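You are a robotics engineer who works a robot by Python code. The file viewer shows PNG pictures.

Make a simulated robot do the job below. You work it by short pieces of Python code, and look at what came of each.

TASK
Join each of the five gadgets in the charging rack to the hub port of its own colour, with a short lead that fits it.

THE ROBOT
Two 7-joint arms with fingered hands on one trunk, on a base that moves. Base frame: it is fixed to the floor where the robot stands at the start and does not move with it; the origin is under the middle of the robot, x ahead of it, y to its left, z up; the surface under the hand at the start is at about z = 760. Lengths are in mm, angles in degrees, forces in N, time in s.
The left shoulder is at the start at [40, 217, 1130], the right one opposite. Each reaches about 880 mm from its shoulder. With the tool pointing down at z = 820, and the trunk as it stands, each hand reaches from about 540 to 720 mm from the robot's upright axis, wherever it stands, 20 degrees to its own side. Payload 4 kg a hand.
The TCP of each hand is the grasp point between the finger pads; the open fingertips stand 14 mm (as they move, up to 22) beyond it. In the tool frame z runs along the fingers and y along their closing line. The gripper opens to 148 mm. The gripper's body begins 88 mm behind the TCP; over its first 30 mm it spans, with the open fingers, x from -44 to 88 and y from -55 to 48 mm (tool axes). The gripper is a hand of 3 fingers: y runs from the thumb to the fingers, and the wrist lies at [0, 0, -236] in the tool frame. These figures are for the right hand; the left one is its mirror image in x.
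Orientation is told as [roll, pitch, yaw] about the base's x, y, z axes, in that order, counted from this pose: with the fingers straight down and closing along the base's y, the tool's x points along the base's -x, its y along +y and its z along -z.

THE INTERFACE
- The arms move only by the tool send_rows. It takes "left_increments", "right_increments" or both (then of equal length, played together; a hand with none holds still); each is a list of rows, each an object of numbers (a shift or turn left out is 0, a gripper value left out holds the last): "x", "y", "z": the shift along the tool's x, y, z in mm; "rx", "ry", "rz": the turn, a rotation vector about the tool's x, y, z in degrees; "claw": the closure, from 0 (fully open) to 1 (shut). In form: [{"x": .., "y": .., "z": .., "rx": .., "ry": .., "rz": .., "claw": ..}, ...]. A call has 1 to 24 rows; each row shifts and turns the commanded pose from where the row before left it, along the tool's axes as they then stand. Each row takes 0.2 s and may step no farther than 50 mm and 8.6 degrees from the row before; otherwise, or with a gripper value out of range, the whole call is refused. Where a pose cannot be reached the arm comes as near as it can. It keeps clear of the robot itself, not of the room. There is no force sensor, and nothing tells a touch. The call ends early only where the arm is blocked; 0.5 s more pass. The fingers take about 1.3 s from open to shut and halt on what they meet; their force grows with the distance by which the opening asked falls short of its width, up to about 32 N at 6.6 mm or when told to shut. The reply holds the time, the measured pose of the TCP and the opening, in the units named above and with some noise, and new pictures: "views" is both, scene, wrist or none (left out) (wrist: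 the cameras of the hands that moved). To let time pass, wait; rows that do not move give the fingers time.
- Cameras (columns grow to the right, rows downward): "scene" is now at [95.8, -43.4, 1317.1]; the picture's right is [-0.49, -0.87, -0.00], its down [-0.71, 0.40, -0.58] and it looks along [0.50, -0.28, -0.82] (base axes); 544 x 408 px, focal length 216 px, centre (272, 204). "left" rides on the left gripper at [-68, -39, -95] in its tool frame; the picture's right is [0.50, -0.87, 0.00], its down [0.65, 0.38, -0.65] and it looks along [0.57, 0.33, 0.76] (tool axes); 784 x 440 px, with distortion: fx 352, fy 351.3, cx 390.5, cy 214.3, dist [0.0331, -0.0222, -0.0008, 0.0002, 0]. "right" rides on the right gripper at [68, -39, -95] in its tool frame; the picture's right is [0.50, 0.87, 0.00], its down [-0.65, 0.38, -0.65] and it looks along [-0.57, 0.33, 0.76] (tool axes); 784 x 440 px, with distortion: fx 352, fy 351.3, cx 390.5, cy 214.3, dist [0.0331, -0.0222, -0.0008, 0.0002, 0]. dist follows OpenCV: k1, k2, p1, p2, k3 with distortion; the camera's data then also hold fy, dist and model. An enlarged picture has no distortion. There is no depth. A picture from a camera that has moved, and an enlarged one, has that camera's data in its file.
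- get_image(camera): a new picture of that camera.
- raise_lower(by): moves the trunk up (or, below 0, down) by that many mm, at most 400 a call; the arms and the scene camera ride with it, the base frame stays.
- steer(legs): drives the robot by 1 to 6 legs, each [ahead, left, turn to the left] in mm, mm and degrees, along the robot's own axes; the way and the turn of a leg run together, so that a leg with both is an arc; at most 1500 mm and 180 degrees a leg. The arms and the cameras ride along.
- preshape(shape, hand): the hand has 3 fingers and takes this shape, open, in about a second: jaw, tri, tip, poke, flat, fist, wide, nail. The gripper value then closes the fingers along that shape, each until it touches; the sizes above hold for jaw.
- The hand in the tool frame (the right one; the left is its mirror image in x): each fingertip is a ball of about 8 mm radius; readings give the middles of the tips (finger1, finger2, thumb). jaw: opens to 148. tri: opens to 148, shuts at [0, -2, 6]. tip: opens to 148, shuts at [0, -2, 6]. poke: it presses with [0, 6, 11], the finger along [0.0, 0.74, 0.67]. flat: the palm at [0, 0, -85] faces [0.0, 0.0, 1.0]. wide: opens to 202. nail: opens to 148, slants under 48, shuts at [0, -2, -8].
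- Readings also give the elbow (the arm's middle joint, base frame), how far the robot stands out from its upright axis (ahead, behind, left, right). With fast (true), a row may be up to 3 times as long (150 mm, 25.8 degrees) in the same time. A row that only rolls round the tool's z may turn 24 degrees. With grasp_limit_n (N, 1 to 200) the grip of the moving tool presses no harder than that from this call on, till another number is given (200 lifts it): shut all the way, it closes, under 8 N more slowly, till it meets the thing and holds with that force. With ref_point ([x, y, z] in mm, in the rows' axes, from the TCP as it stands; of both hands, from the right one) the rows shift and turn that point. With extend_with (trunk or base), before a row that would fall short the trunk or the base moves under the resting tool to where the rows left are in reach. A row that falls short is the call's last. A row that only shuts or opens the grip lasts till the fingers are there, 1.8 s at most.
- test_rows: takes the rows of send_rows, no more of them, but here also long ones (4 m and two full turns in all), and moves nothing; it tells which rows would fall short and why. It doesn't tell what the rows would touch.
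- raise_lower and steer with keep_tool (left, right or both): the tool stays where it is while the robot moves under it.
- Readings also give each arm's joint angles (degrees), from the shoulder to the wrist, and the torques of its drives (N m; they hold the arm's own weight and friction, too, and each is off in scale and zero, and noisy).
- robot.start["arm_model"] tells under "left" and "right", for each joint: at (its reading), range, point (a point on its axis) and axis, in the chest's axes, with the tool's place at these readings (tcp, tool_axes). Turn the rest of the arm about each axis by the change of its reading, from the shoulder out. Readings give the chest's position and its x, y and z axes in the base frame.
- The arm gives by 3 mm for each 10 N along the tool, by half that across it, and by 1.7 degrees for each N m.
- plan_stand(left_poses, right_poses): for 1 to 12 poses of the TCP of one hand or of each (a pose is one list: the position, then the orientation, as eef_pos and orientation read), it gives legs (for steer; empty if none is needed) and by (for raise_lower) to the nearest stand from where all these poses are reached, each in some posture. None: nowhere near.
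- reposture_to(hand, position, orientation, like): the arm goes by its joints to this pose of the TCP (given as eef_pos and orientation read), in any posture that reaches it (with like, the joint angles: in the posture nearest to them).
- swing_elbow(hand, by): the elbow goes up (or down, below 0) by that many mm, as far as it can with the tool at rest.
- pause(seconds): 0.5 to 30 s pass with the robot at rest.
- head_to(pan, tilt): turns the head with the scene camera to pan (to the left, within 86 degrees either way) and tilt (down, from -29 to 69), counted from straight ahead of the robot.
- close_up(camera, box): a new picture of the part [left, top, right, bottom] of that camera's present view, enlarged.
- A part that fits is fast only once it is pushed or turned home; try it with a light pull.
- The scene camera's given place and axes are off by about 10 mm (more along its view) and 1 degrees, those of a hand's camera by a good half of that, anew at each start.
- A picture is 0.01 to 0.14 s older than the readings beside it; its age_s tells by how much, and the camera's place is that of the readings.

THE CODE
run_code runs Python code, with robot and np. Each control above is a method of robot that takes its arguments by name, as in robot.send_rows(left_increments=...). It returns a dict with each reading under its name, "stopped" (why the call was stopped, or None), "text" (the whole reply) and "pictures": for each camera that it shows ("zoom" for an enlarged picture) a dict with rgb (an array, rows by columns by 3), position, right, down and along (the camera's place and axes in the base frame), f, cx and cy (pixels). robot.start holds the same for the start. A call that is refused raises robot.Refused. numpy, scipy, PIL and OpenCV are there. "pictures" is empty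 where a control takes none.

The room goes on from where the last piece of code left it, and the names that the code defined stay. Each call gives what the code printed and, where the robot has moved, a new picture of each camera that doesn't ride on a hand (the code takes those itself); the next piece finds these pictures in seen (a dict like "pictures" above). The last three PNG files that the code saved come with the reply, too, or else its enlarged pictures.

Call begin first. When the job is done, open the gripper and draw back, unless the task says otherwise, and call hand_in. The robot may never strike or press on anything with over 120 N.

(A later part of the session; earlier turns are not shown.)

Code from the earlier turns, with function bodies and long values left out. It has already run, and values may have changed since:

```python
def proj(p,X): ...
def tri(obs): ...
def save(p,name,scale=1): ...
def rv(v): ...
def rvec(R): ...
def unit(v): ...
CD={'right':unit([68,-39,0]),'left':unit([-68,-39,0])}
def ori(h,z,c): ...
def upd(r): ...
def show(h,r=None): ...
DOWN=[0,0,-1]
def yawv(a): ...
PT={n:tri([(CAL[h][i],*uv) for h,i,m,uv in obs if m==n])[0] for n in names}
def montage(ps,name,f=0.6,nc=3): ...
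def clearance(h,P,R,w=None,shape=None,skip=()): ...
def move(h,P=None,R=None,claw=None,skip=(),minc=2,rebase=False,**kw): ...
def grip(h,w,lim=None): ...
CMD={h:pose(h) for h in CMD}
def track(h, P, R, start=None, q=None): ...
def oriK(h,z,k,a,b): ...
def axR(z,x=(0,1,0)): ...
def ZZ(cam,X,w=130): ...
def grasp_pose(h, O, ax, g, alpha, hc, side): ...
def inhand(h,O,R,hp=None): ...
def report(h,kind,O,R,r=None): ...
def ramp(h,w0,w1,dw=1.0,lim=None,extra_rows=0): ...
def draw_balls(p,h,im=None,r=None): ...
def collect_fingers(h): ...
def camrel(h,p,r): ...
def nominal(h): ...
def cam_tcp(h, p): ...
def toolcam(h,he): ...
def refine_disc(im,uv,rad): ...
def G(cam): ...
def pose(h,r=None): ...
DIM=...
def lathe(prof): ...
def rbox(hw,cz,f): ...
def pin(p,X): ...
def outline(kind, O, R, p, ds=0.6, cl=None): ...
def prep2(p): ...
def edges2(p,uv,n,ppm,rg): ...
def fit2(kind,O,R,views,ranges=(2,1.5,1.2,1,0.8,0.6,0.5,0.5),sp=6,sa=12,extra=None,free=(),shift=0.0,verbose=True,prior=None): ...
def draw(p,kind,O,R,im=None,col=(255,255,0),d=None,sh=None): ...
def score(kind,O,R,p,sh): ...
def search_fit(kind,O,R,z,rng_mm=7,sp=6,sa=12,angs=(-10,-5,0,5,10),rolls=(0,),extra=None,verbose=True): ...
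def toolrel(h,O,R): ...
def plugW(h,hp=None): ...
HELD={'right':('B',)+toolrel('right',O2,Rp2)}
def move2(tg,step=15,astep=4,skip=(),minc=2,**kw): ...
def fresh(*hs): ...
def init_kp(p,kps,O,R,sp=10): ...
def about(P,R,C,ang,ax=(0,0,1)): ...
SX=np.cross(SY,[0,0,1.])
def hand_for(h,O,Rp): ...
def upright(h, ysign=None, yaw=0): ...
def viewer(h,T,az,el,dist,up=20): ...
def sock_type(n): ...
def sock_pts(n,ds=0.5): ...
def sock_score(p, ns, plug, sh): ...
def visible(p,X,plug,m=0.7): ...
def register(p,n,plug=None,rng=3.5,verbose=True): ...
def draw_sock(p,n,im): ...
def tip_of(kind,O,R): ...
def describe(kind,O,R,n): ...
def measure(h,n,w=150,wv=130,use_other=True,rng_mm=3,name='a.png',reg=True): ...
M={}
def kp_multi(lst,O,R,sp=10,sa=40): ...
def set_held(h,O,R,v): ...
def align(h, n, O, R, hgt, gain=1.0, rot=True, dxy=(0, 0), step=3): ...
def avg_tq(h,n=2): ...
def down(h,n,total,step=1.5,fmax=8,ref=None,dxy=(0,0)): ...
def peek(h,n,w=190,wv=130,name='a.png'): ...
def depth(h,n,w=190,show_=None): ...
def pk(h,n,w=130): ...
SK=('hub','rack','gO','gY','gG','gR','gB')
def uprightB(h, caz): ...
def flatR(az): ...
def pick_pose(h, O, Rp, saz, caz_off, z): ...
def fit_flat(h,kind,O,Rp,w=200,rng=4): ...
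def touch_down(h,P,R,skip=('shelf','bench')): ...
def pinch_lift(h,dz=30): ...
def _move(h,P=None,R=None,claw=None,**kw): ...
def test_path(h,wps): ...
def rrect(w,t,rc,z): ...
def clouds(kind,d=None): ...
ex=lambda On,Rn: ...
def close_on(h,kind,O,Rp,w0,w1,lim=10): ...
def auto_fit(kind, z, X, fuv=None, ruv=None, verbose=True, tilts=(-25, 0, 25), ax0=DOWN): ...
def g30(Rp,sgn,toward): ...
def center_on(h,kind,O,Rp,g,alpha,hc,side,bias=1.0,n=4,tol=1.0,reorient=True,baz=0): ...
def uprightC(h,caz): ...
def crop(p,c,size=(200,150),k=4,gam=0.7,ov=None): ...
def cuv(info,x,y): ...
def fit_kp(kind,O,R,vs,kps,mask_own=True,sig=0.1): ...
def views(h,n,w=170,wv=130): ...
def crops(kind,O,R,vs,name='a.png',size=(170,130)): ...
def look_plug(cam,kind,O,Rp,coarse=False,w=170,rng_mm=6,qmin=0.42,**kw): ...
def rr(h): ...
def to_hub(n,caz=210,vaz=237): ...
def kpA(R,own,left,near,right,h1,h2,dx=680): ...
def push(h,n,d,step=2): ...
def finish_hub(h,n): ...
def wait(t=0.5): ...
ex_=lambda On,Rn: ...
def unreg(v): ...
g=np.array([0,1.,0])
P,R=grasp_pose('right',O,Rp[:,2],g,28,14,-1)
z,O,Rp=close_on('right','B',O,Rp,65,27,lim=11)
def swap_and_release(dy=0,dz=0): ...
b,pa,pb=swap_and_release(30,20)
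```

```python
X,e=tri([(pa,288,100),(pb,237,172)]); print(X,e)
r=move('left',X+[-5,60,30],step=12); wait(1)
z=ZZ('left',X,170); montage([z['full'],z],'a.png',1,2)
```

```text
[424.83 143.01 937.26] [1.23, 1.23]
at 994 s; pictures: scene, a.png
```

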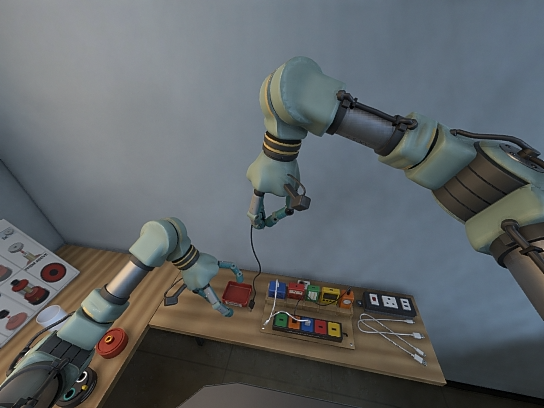

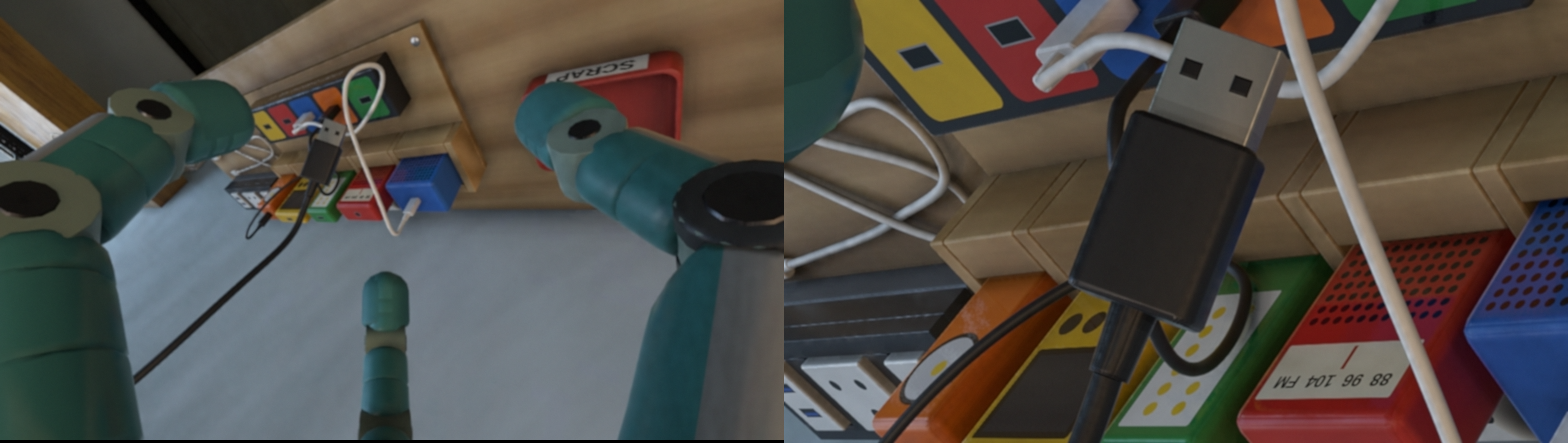

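```python
def kpinit(z,X,pts,kind='A'):
    best=None
    for sx in (1,-1):
        kps=[((a[0]*sx,a[1],a[2]),b) for a,b in pts]
        O_,R_=init_kp(z,kps,X+[0,0,-10],axR(DOWN,[1,0,0]))
        if (z['position']-O_)@R_[:,1]>0:
            c=np.abs(proj(z,np.array([k[0] for k in kps])@R_.T+O_)-np.array([k[1] for k in kps])).mean()
            if best is None or c<best[0]: best=(c,O_,R_)
    print('err',best[0]); return best[1:]
pts=[((3.05,2.25,6.8),(407,69)),((-3.05,2.25,6.8),(457,85)),((6,2.25,12),(400,18)),((-6,2.25,12),(495,50)),((7,3.6,-20.5),(292,282)),((-7,3.6,-20.5),(402,318))]
O,Rp=kpinit(z,X,pts); O,Rp=fit2('A',O,Rp,[z],ranges=(1,0.8,0.6,0.5)); print('normal az',np.degrees(np.arctan2(Rp[1,1],Rp[0,1])),Rp[:,1]); save(draw(z,'A',O,Rp),'a.png')
```

```text
kp cost 1.1
kp cost 1.1
err 0.7085088247146558
fit [(141, 204)] O [424.35 135.26 922.1 ] axis [-0.39  0.18 -0.9 ] x [-0.63 -0.77  0.12]
normal az 137.6749790991811 [-0.67  0.61  0.42]
at 994 s; pictures: a.png
```

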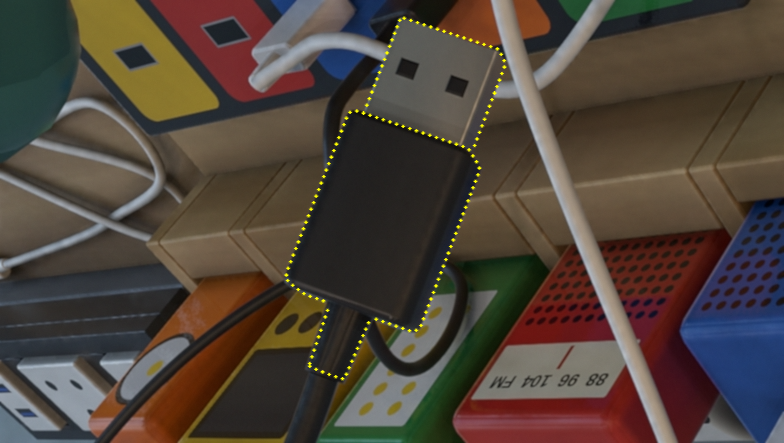

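```python
r=move('left',[425,290,985],step=15)
Pc,Rc=CMD['right']; ang=128
Pn=np.array([435,150,1235.]); Q=rv([0,0,ang]); Rn=Q@Rc
print(track('right',Pn,Rn),test_path('right',[(Pn,Rn)]))
On=Pn+Q@(O-Pc); Rpn=Q@Rp; print(On,Rpn[:,2],Rpn[:,1])
r=move('right',Pn,Rn,step=6,astep=3); wait(2); show('right')
r=move('left',On+[-5,75,45],step=12); wait(0.5)
z=ZZ('left',On-Rpn[:,2]*8,200); montage([z['full'],draw(z,'A',On,Rpn)],'a.png',1,2)
```

```text
(array([ 103.,  -13.,  -78.,   59.,  161., -140.,  -68.]), 'fail at 0.81') every row is in reach
[423.01 108.07 927.1 ] [ 0.1  -0.42 -0.9 ] [-0.07 -0.91  0.42]
right P [ 435.2  150.8 1233.6] z [-0.16 -0.13 -0.98] c [ 0.94 -0.31 -0.11] w 7.6 q [ 105  -18  -80   54  164 -146  -88] stop None
at 1010 s; pictures: scene, a.png
```

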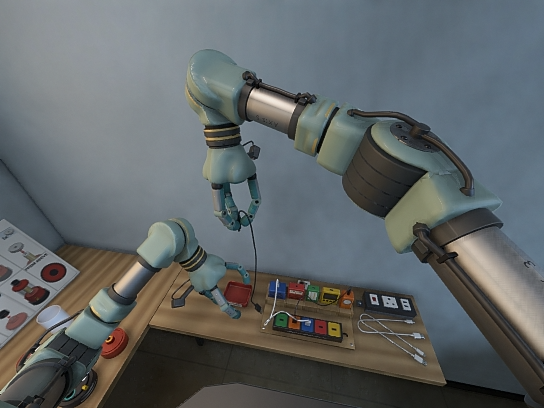

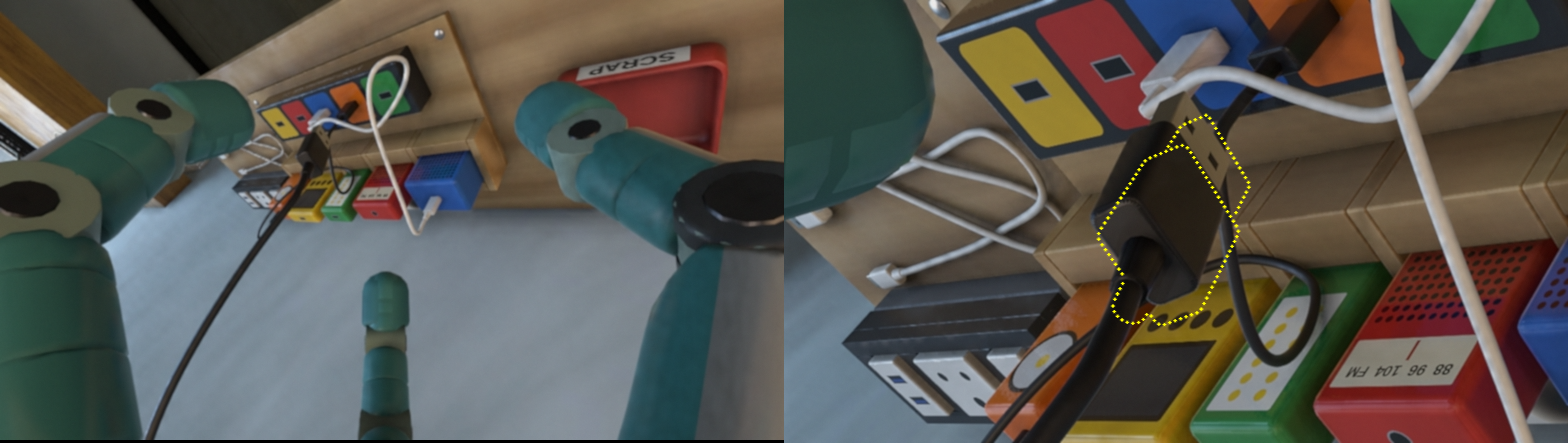

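```python
O,Rp=search_fit('A',On,Rpn,z,rng_mm=6,angs=(-6,0,6),rolls=(-10,0,10)); d1=draw(z,'A',O,Rp)
nrm=Rp[:,1]*np.sign(Rp[:,1]@[0,-1,0]); g=rv(-Rp[:,2]*-13)@nrm; print('nrm',nrm.round(2),'g',g.round(2))
P,R=grasp_pose('left',O,Rp[:,2],g,5,13,1); print(P,R[:,2],R@CD['left'],track('left',P,R),clearance('left',P,R,65))
r=move('left',P-R[:,2]*12+[0,35,0],R,step=10,astep=3); r=grip('left',70,200); wait(0.6)
z,O,Rp=look_plug('left','A',O,Rp); montage([d1,z['full'],draw(z,'A',O,Rp),z],'a.png',1,2)
```

```text
fit [(99, 158)] O [419.04 108.26 926.44] axis [ 0.03 -0.44 -0.9 ] x [ 1.   -0.07  0.06]
nrm [-0.09 -0.9   0.43] g [-0.31 -0.86  0.41]
[418.68 117.02 943.28] [ 0.   -0.51 -0.86] [-0.67  0.64 -0.38] (array([  25.,   24.,  -22.,  112.,  109., -130.,  -16.]), 31) {'wall': 187.71348201977457, 'shelf': 148.45967459374617, 'bench': 332.645672998346, 'plate': 146.480494406219, 'hub': 132.61110289163884, 'rack': 144.03957317690154, 'gB': 126.49194193090526, 'gR': 133.30108979346002, 'gG': 165.45007741645105, 'gY': 199.22293220873644, 'gO': 254.47214851793314, 'tray': 139.80705294005895, 'strip': 360.62800283875197, 'other': 55.58996693947812}
look q 0.71 [420.1 108.7 928. ] [ 0.03 -0.44 -0.9 ] x az 357
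at 1014 s; pictures: scene, a.png
```

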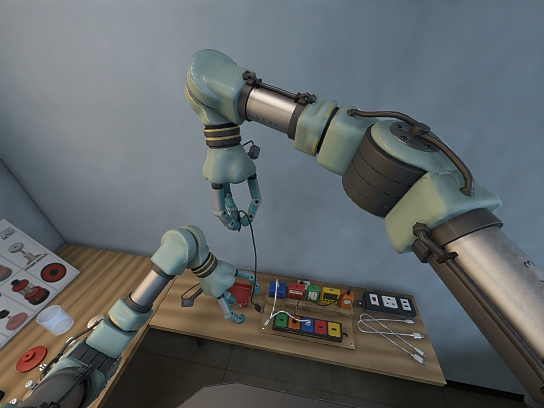

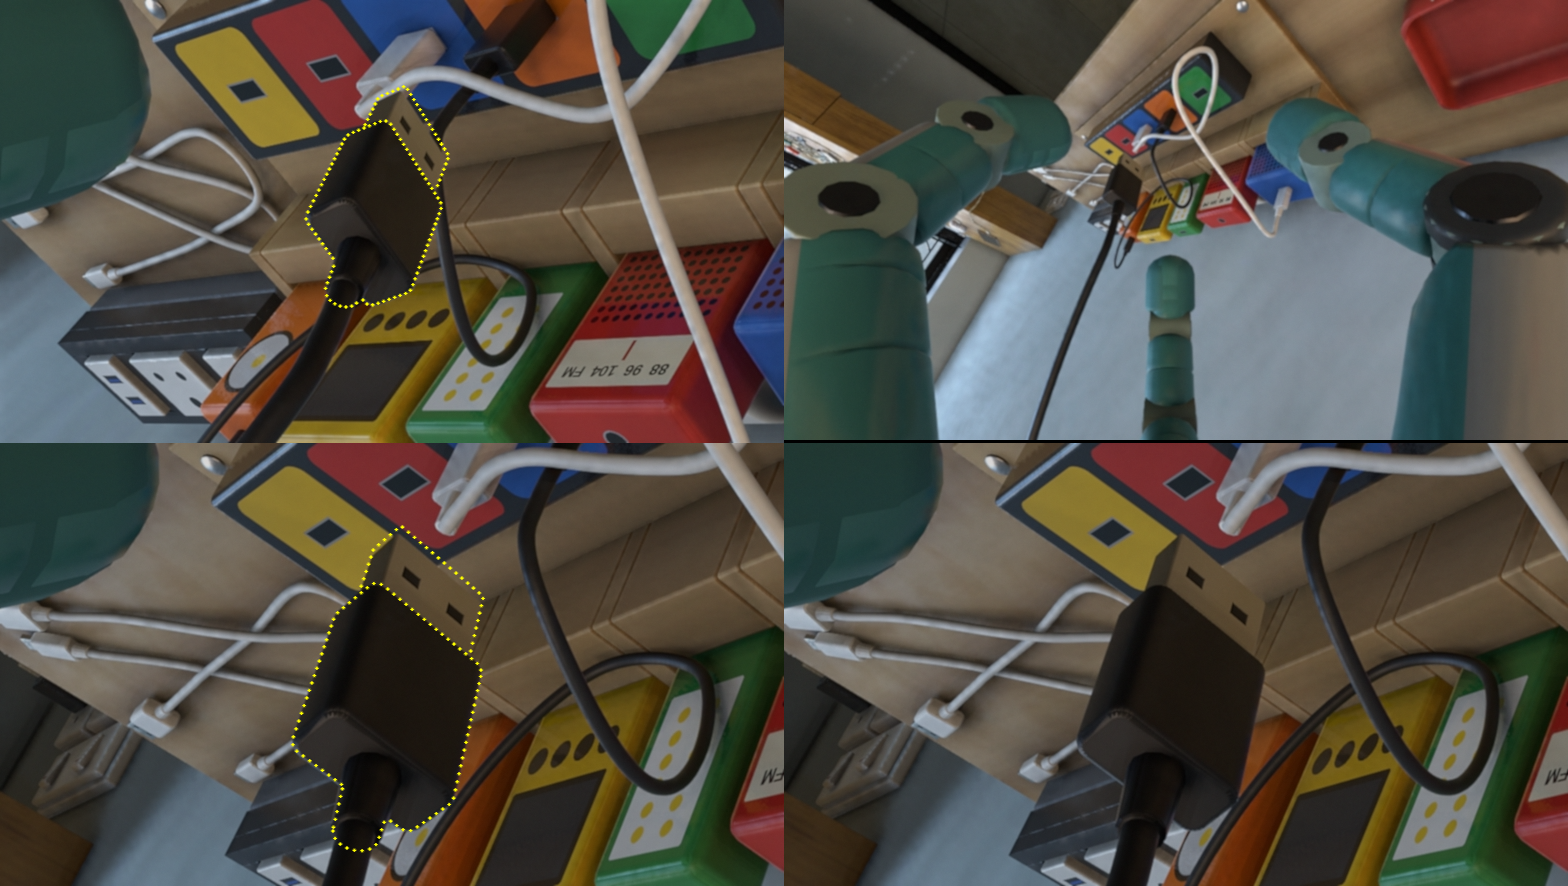

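```python
nrm=Rp[:,1]*np.sign(Rp[:,1]@[0,-1,0]); g=rv(-Rp[:,2]*-13)@nrm
P,R=grasp_pose('left',O,Rp[:,2],g,5,13,1)
r=move('left',P+[0,10,2],R,step=6,astep=3); r=grip('left',65,200); wait(0.8)
z,O,Rp=look_plug('left','A',O,Rp)
nrm=Rp[:,1]*np.sign(Rp[:,1]@[0,-1,0]); g=rv(-Rp[:,2]*-13)@nrm
z,O,Rp=center_on('left','A',O,Rp,g,5,13,1,bias=2.8,baz=-20)
montage([z['full'],draw(z,'A',O,Rp)],'a.png',1,2)
```

```text
look q 0.67 [418.1 109.2 926.2] [ 0.02 -0.44 -0.9 ] x az 357
off [ -3.6 -11.5  -1.4]
look q 0.53 [418.1 110.2 926.5] [ 0.04 -0.46 -0.88] x az 357
off [-0.2  1.6  0.4]
look q 0.65 [418.9 109.6 927.9] [ 0.04 -0.47 -0.88] x az 357
off [-0.5 -0.1  0.1]
tips in plug frame [[-39.0, 14.1, -15.3], [29.1, 28.7, -13.1], [7.4, -37.7, -11.3]] mean [ -0.8   1.7 -13.2] | tilt 3.6 o [ 0.6  3.1 18.8] ax [-0.    0.06  1.  ] x [-0.75  0.66 -0.04]
at 1021 s; pictures: scene, a.png
```

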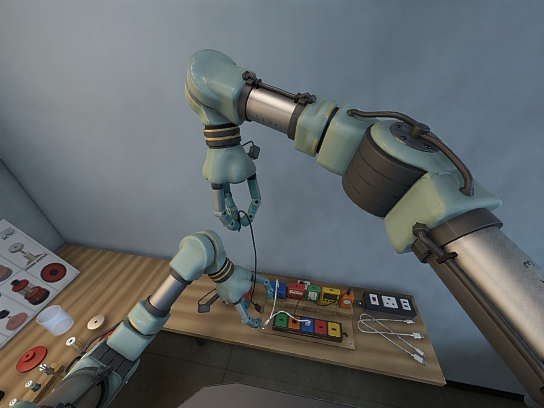

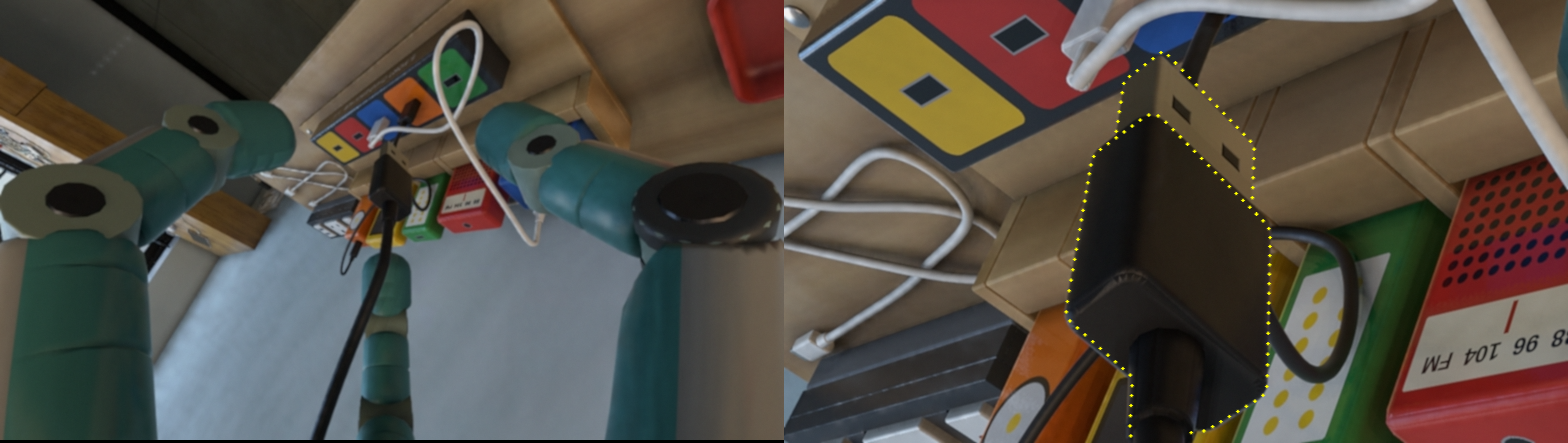

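```python
ramp('left',65,28,2); wait(0.5); ramp('left',28,14,1,lim=20); wait(0.5); print(rr('left')); z1=ZZ('left',O-Rp[:,2]*9,190)
ims=[z1]
for w in (10,6,2):
    grip('left',w); wait(0.5); print(w,rr('left')); ims.append(ZZ('left',O-Rp[:,2]*9,190))
montage(ims,'a.png',1,2)
```

```text
(14.1, [10.6, 10.0, 14.0], [3.9, 5.1, 3.6])
10 (13.8, [8.3, 9.7, 10.6], [3.0, 2.6, 3.8])
6 (13.8, [7.3, 9.7, 10.6], [2.4, 2.6, 3.8])
2 (13.9, [7.3, 9.7, 10.6], [2.4, 2.6, 3.8])
at 1033 s; pictures: scene, a.png
```

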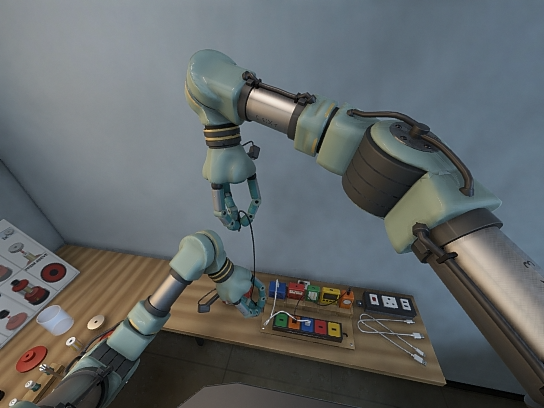

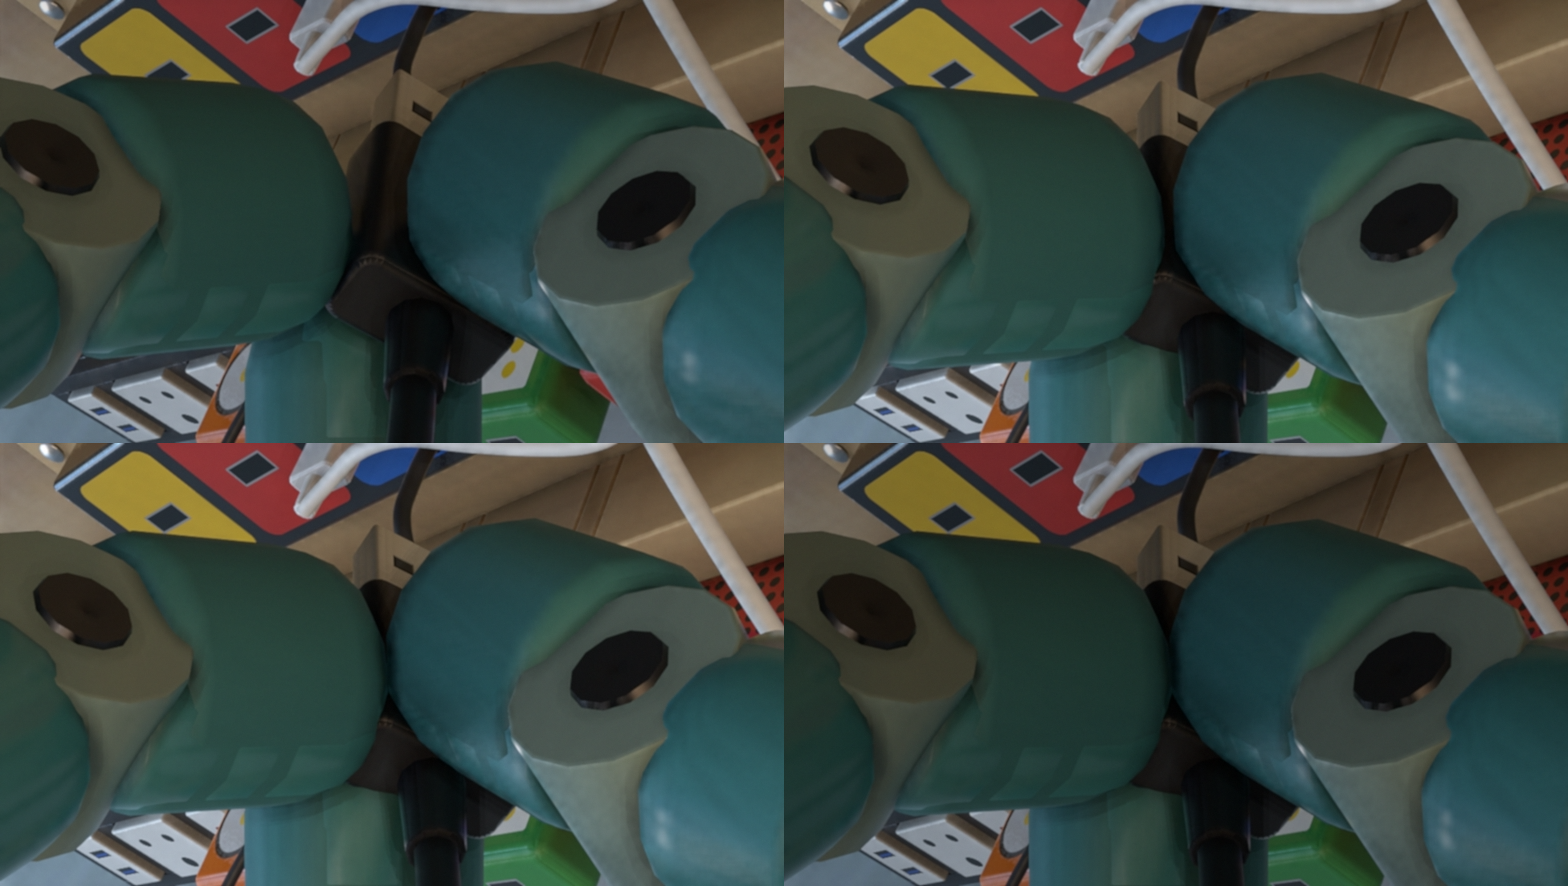

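```python
z=ims[-1]; Oa,Ra=plugW('left',z['hand'])
sx=1 if (pin(z,np.array([Oa+Ra@[6,0,12]]))[0][0]<pin(z,np.array([Oa+Ra@[-6,0,12]]))[0][0]) else -1; sy=np.sign((z['position']-Oa)@Ra[:,1])
kp=[((6*sx,2.25*sy,12),(379,83)),((3.05*sx,2.25*sy,6.8),(403,121)),((6*sx,-2.25*sy,12),(357,106))]
O2,R2=fit_kp('A',Oa,Ra,[z],[kp],mask_own=False,sig=0.15); set_held('left',O2,R2,z); print(HELD['left']); d1=draw(z,'A',O2,R2); save(d1,'a.png')
```

```text
fit [(14, 32)] O [426.62  99.5  922.52] axis [ 0.01 -0.47 -0.88] x [ 0.99  0.13 -0.06]
kp res mm [ 0.12 -0.39 -0.1   0.07 -0.14  0.26]
('A', array([10.15,  0.44, 28.47]), array([[ 0.91,  0.42, -0.  ],
       [-0.42,  0.91, -0.05],
       [-0.02,  0.04,  1.  ]]))
at 1033 s; pictures: a.png
```

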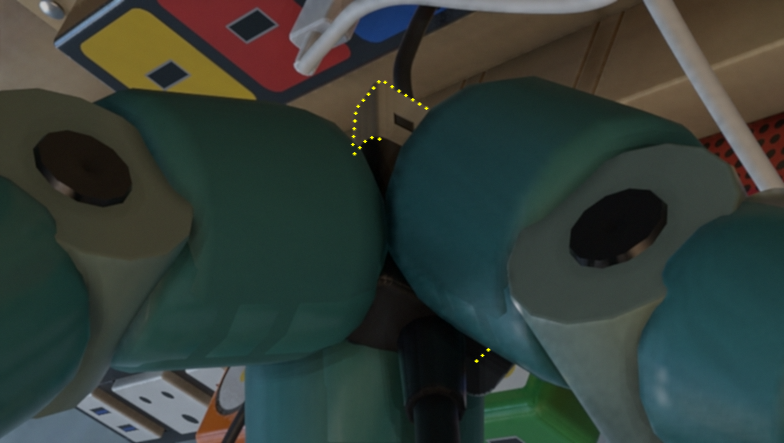

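```python
vd=unit(O2-z['position']); Ph,Rh_=z['hand']
ts=np.arange(-20,5,0.1); os_=[Rh_.T@(O2+vd*t-Ph) for t in ts]; k=np.argmin([np.linalg.norm(o-[4.0,-2.6,17]) for o in os_]); HELD['left']=('A',os_[k],HELD['left'][2]); print(HELD['left'][1])
fresh(); Rr=ori('right',[0,0.3,-0.95],yawv(230)); print(test_path('right',[([440,-30,1130],Rr)]))
to_hub('hR')
montage([G('left'),G('right')],'a.png',1,2)
```

```text
[ 3.37 -3.12 17.6 ]
every row is in reach
[463.03 -80.88 860.59] [ 0.04 -0.02 -1.  ] [-0.82 -0.57 -0.02] (array([  37.,  -13.,  -45.,   73.,   66., -133.,   72.]), 10)
[ 367.97 -222.25  892.07]
left P [463.  -80.2 860.8] z [ 0.04 -0.02 -1.  ] c [-0.82 -0.56 -0.02] w 10.0 q [  41   -7  -54   76   74 -128   77] stop None
right P [ 370.3 -220.7  887.8] z [ 0.43  0.67 -0.61] c [-0.33 -0.51 -0.79] w 7.6 q [ 41  72 -91 117  44  -5 -52] stop None
at 1052 s; pictures: scene, a.png
```

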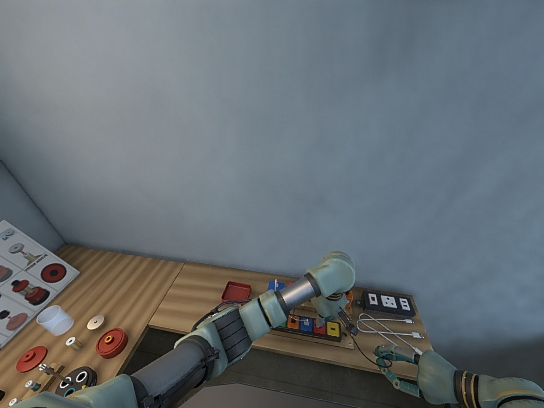

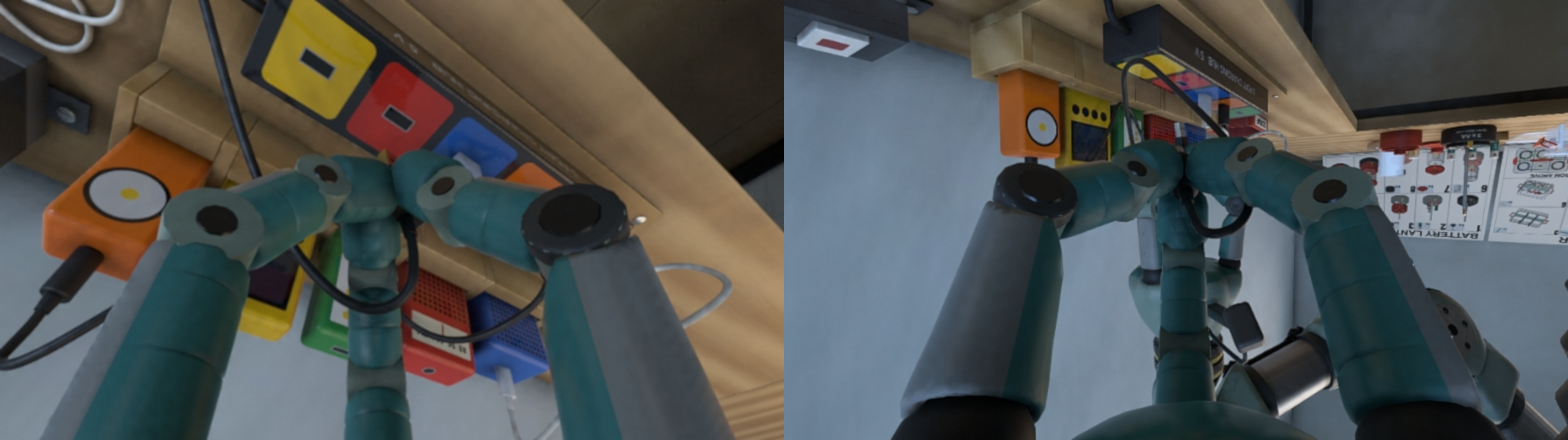

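```python
r=move('left',CMD['left'][0]+[0,0,-26],step=6,skip=SK); wait(0.6); print(rr('left'))
vs,O,Rp=views('left','hR',200); describe('A',O,Rp,'hR'); crops('A',O,Rp,vs); montage([draw_sock(v,'hR',draw(v,'A',O,Rp)) for v in vs],'b.png',1,2)
```

```text
(10.1, [4.7, 7.8, 10.1], [0.8, 2.0, 4.0])
reg hR [1.14 1.32] score 66.0 n 33
reg hR [0.32 1.58] score 14.3 n 220
tip-socket [0.76 0.39 6.42] lean(x,y) [ 0.2 -0.2] yaw -0.0
at 1054 s; pictures: scene, a.png, b.png
```

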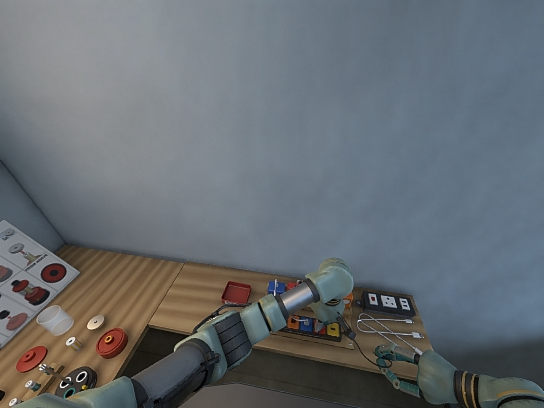

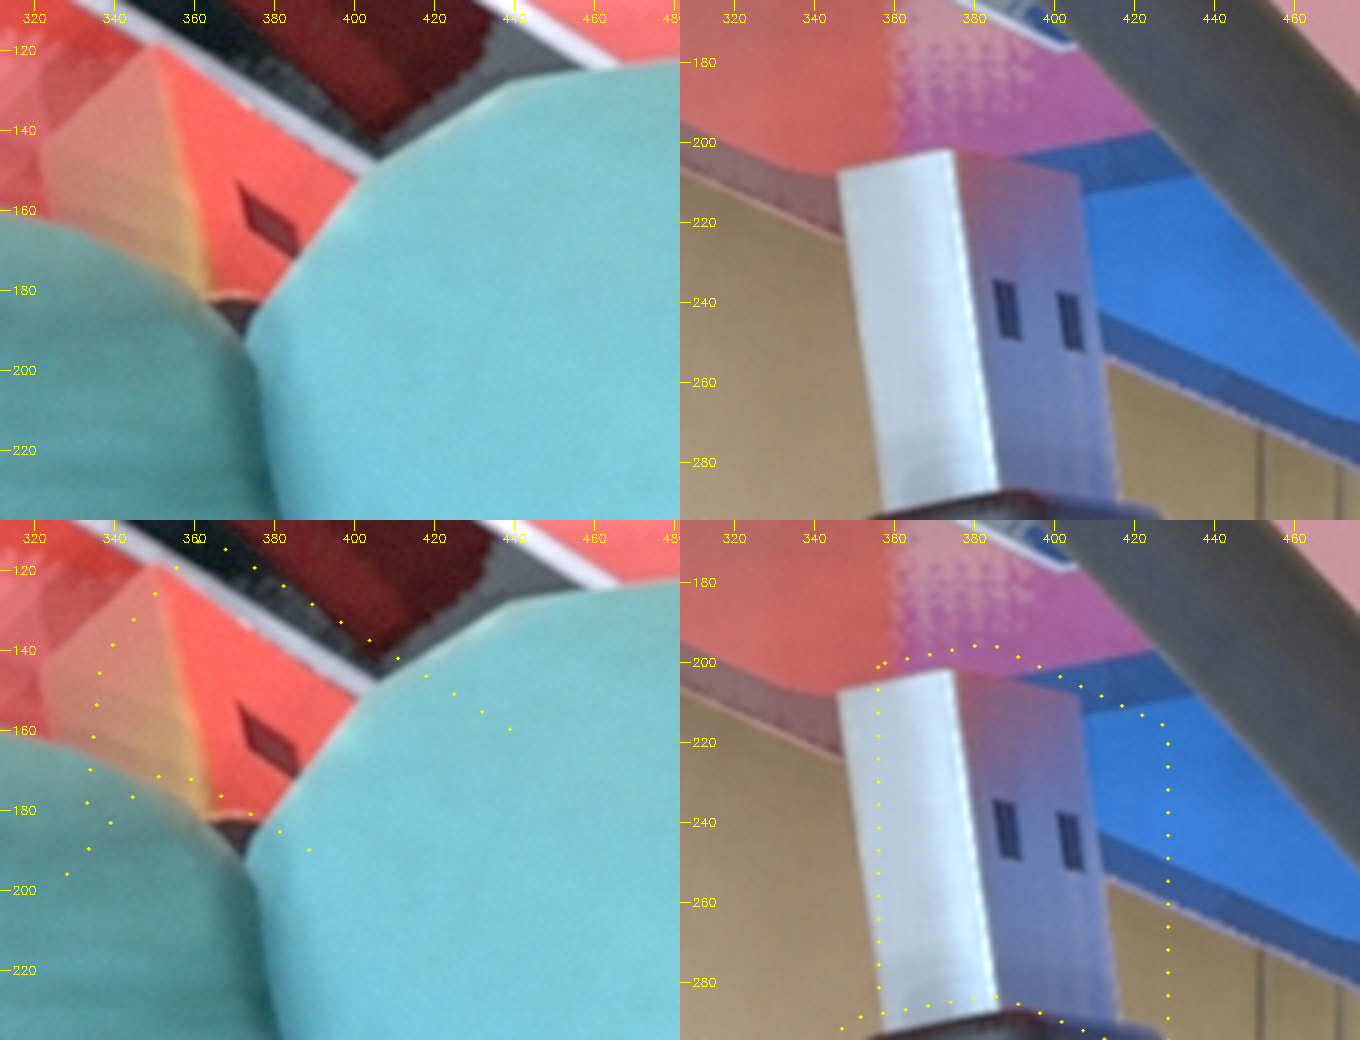

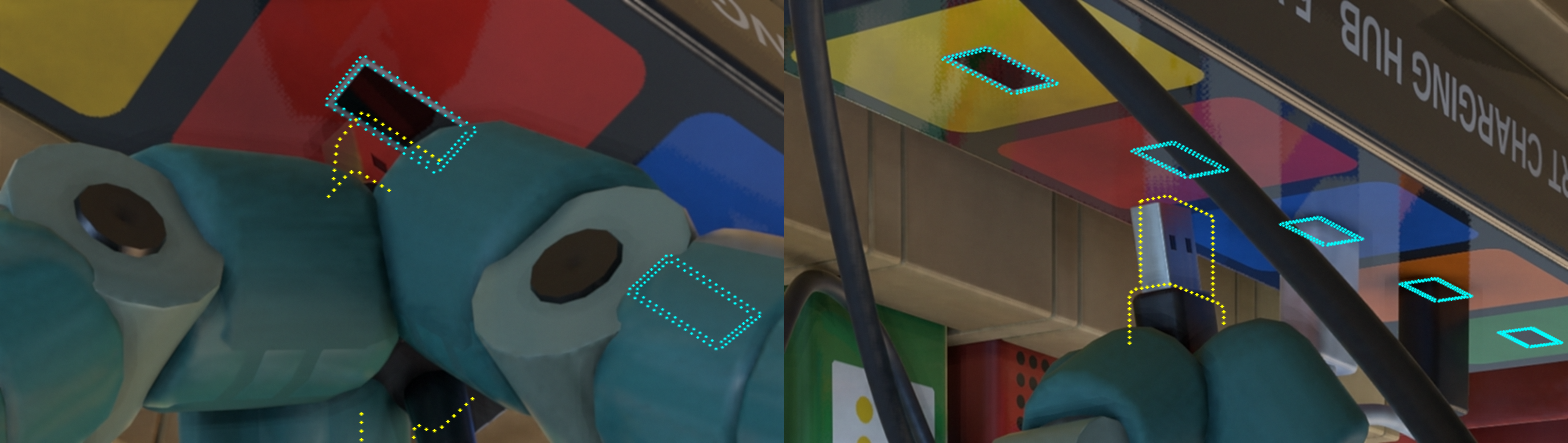

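```python
O2,R2=fit_kp('A',O,Rp,vs,kpA(Rp,(155,44),(838,172),(952,149),(1081,178),(1007,310),(1070,321)),sig=0.07); describe('A',O2,R2,'hR')
set_held('left',O2,R2,vs[0]); print(HELD['left']); report('left','A',O2-vs[0]['reg'],R2); crops('A',O2,R2,vs)
```

```text
fit [(3, 20), (66, 92)] O [464.44 -75.44 816.07] axis [ 0.05 -0.19 -0.98] x [ 0.18  0.97 -0.18]
kp res mm [ 0.05 -0.02 -0.11  0.05  0.12 -0.06 -0.05 -0.06  0.04  0.02  0.02  0.06]
tip-socket [ 2.63 -0.89  6.42] lean(x,y) [  2.8 -10.9] yaw -10.2
('A', array([ 4.81, -2.36, 17.87]), array([[ 0.95,  0.27, -0.15],
       [-0.26,  0.96,  0.08],
       [ 0.17, -0.03,  0.99]]))
tips in plug frame [[-12.6, 1.9, -15.1], [-6.5, 9.2, -14.7], [-4.6, -8.2, -13.6]] mean [ -7.9   1.  -14.5] | tilt 9.8 o [-3.   4.4 17.9] ax [ 0.09 -0.14  0.99] x [-0.69  0.7   0.17]
at 1054 s; pictures: a.png
```

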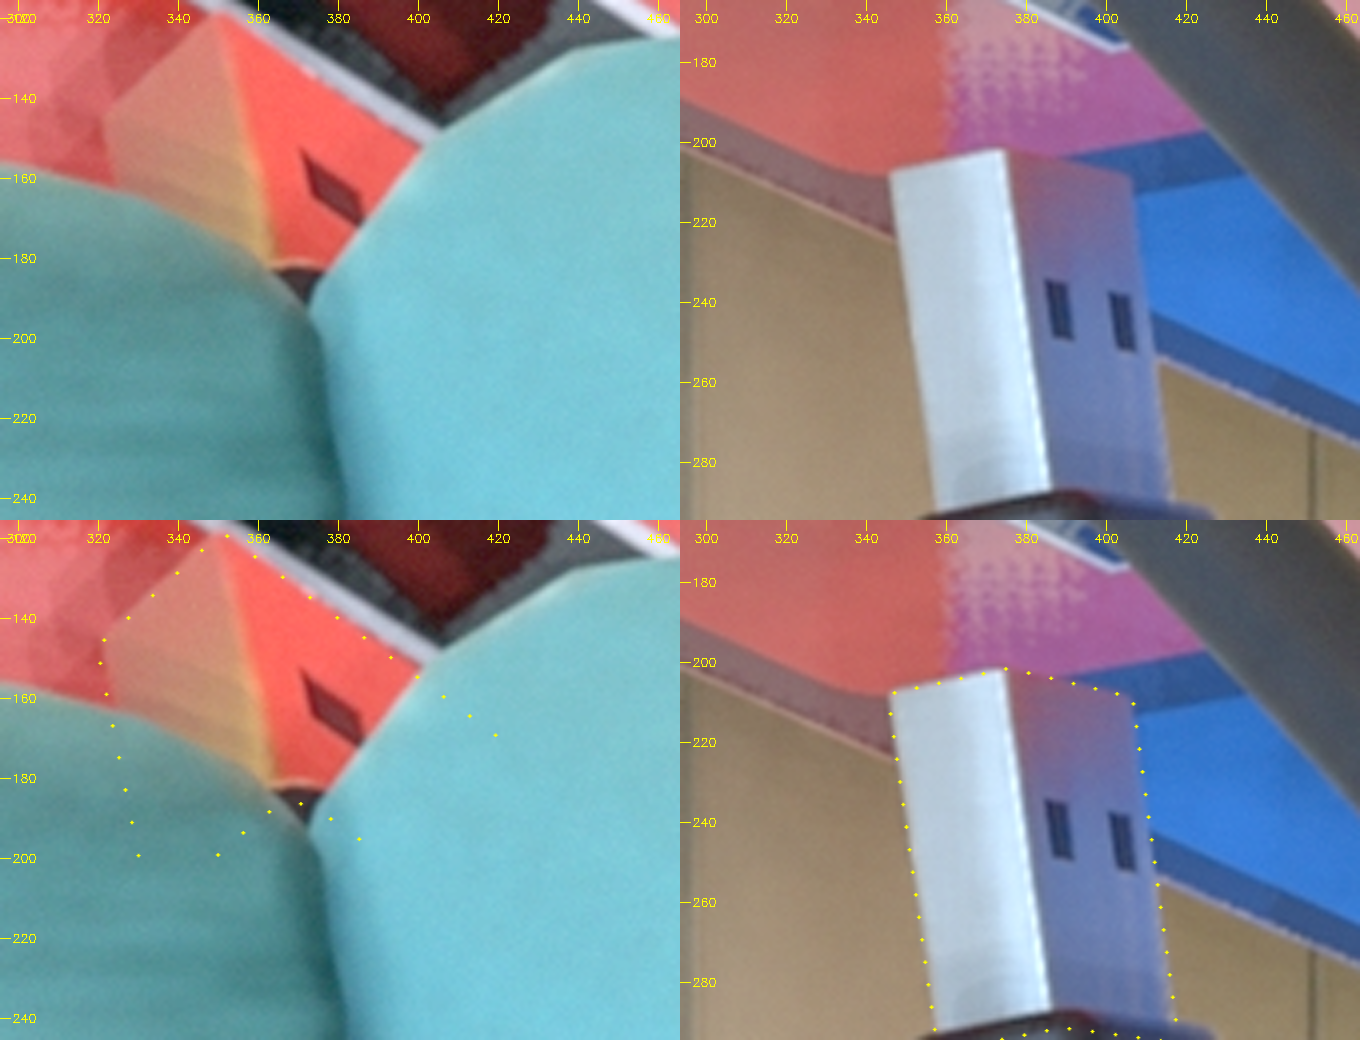

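```python
def align(h,n,O,R,hgt,gain=1.0,rot=True,dxy=(0,0),step=3,astep=2,**kw):
    kind=HELD[h][0]; t=tip_of(kind,O,R); z=np.array([0,0,-1.])
    if kind=='B':
        w=np.cross(R[:,2],z); Q=rv(np.degrees(w*np.arcsin(min(1,np.linalg.norm(w)))/(np.linalg.norm(w)+1e-9))*gain)
    else:
        y=SX*np.sign(R[:,1]@SX); Q=rv(rvec(np.stack([np.cross(y,z),y,z],1)@R.T)*gain)
    if not rot: Q=np.eye(3)
    Pc,Rc=CMD[h]; tc=Pc+Rc@(HELD[h][1]+HELD[h][2][:,2]*DIM[kind]['l'])
    d=PT[n]+[dxy[0],dxy[1],hgt]-t
    return move(h,tc+d+Q@(Pc-tc),Q@Rc,step=step,astep=astep,skip=('hub',n),**kw)
align('left','hR',O2,R2,3.5,astep=4,step=5,grasp_limit_n=12); print(rr('left'))
vs,O,Rp=views('left','hR',200); describe('A',O,Rp,'hR'); crops('A',O,Rp,vs)
```

```text
(10.1, [5.5, 7.2, 10.8], [1.9, 3.4, 5.1])
reg hR [-0.05  1.56] score 74.1 n 25
reg hR [ 1.25 -0.32] score 6.8 n 220
tip-socket [-0.01  0.17  3.27] lean(x,y) [-0.3 -0. ] yaw -0.1
at 1056 s; pictures: scene, a.png
```

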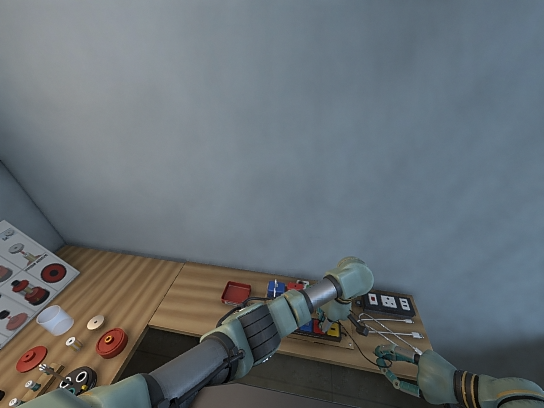

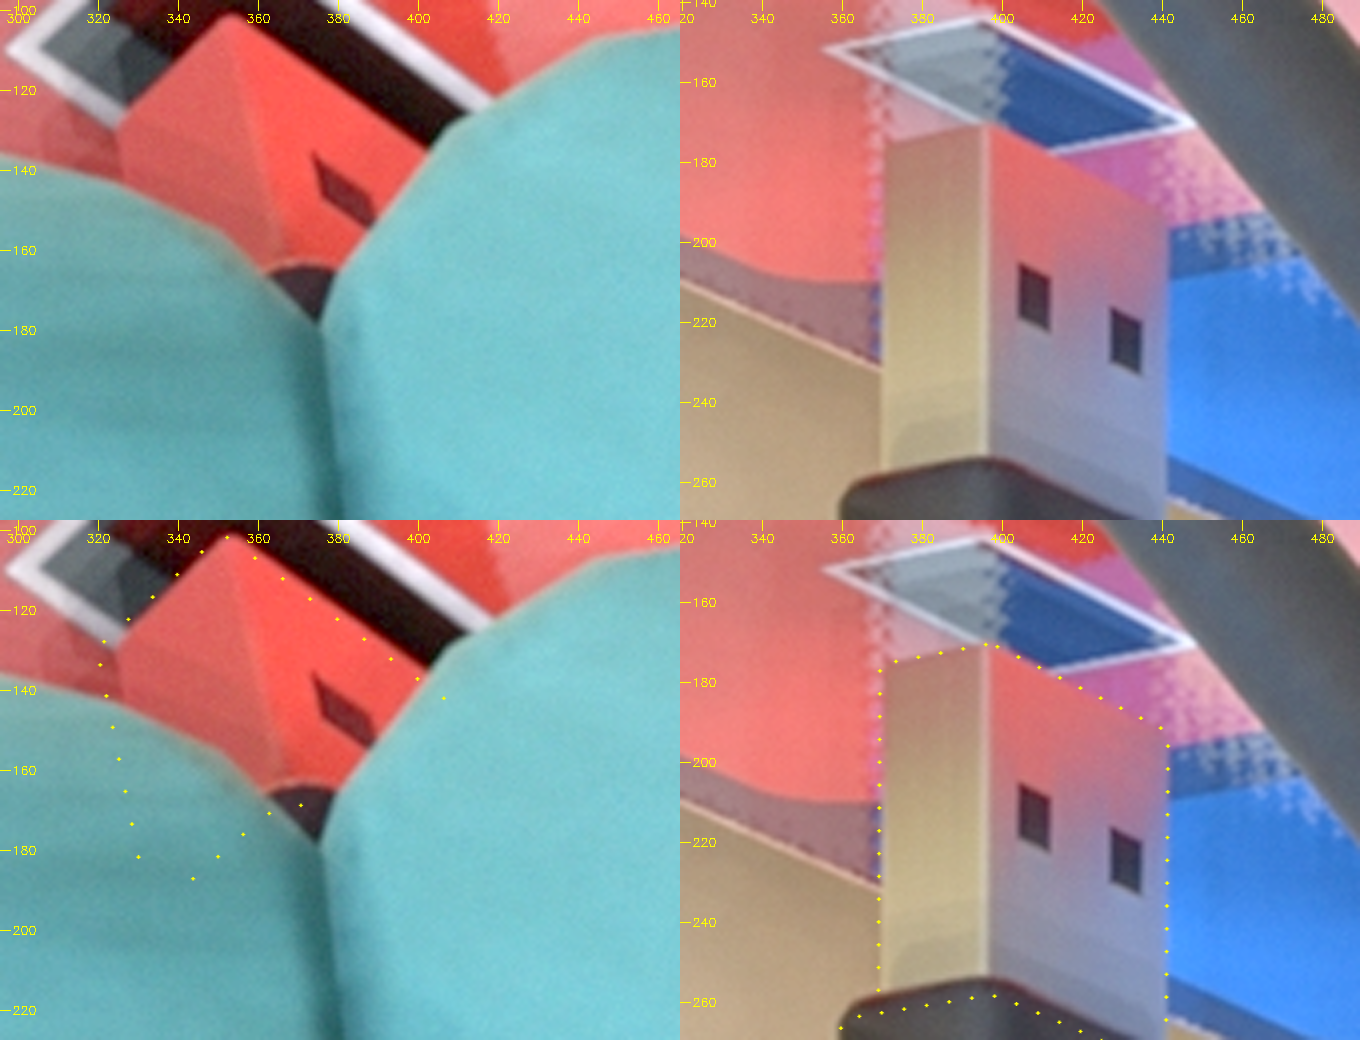

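```python
i1=M['ci'][1]; sp_=sock_pts('hR'); sp_=sp_[0] if isinstance(sp_,tuple) else sp_
uv=pin(vs[1],np.array(sp_).reshape(-1,3)); print('model L/R/top',(uv[uv[:,0].argmin()]-i1[:2]+.5)*4+[680,0],(uv[uv[:,0].argmax()]-i1[:2]+.5)*4+[680,0],(uv[uv[:,1].argmin()]-i1[:2]+.5)*4+[680,0])
montage([draw_sock(v,'hR',draw(v,'A',O,Rp)) for v in vs],'b.png',1.6,1)
```

```text
model L/R/top [829.7   45.18] [1210.85  117.09] [987.78   8.67]
at 1056 s; pictures: b.png
```

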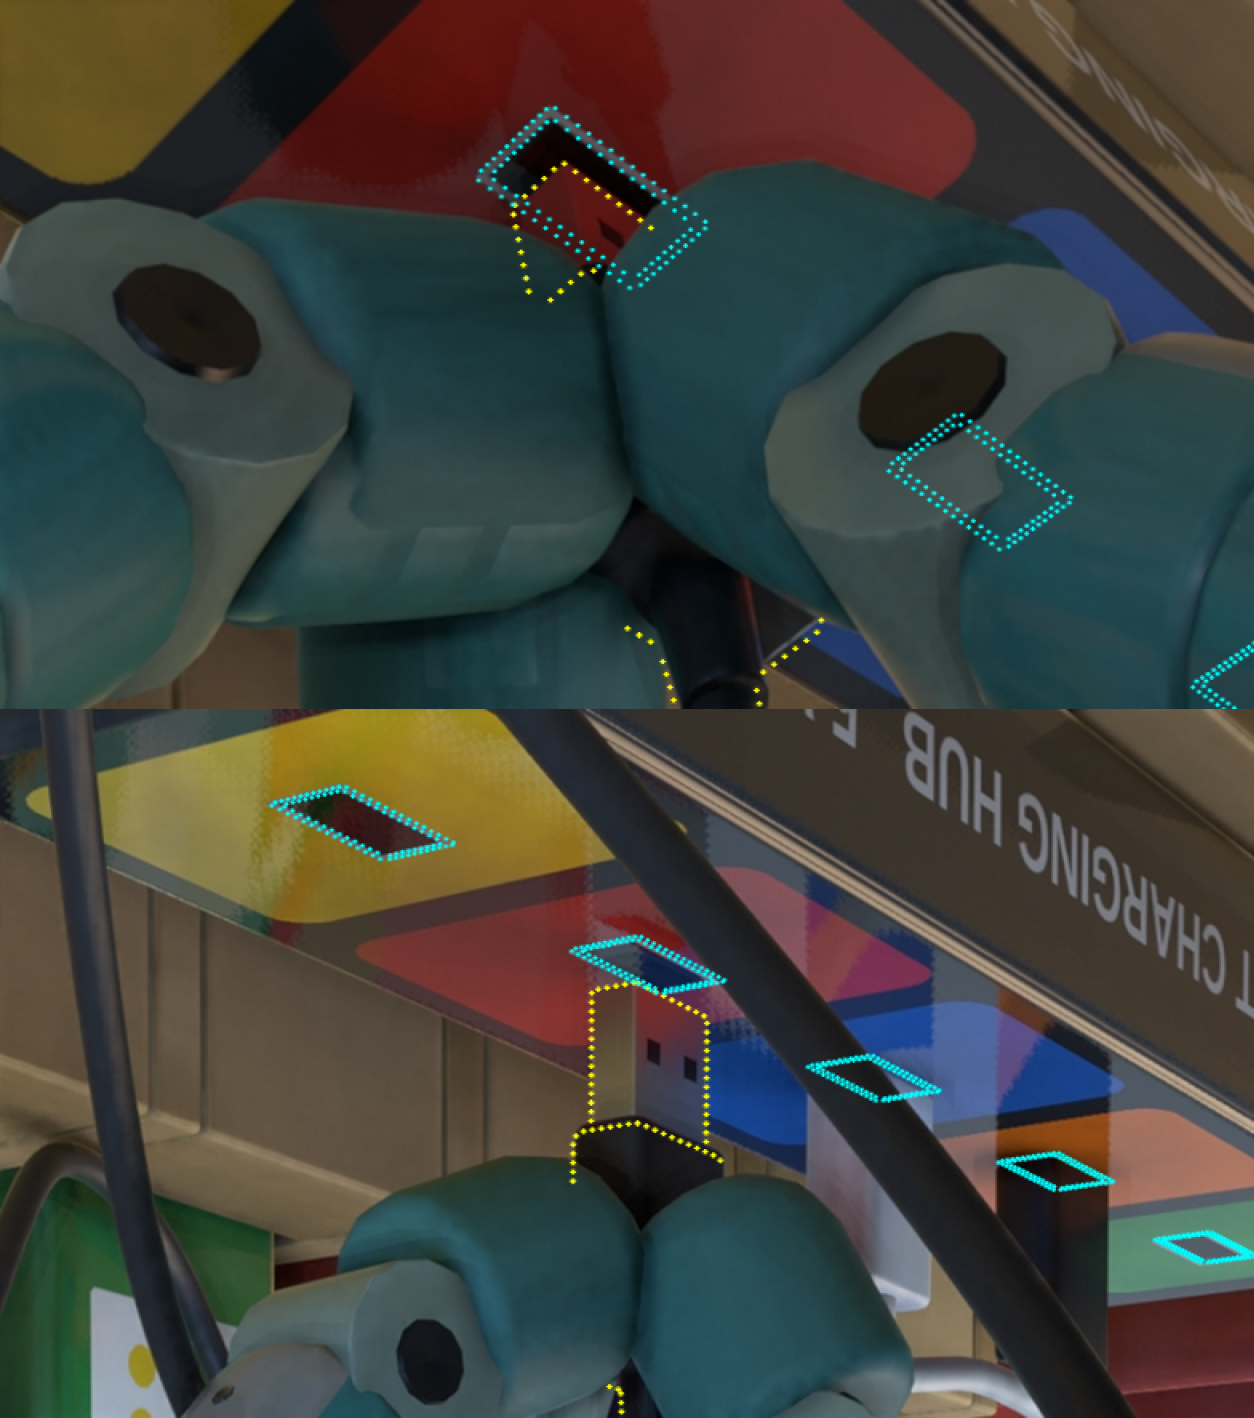

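```python
M['ref']=avg_tq('left',1)
move('left',CMD['left'][0]+[0.3,-0.3,-2.5],step=2.5,skip=SK)
F=push('left','hR',5,2.5); a,b=peek('left','hR',200,130)
```

```text
push 5 F [-0.4 -0.2  2.9] (9.8, [5.5, 8.1, 10.8], [1.9, 3.3, 5.1])
at 1058 s; pictures: scene, a.png
```

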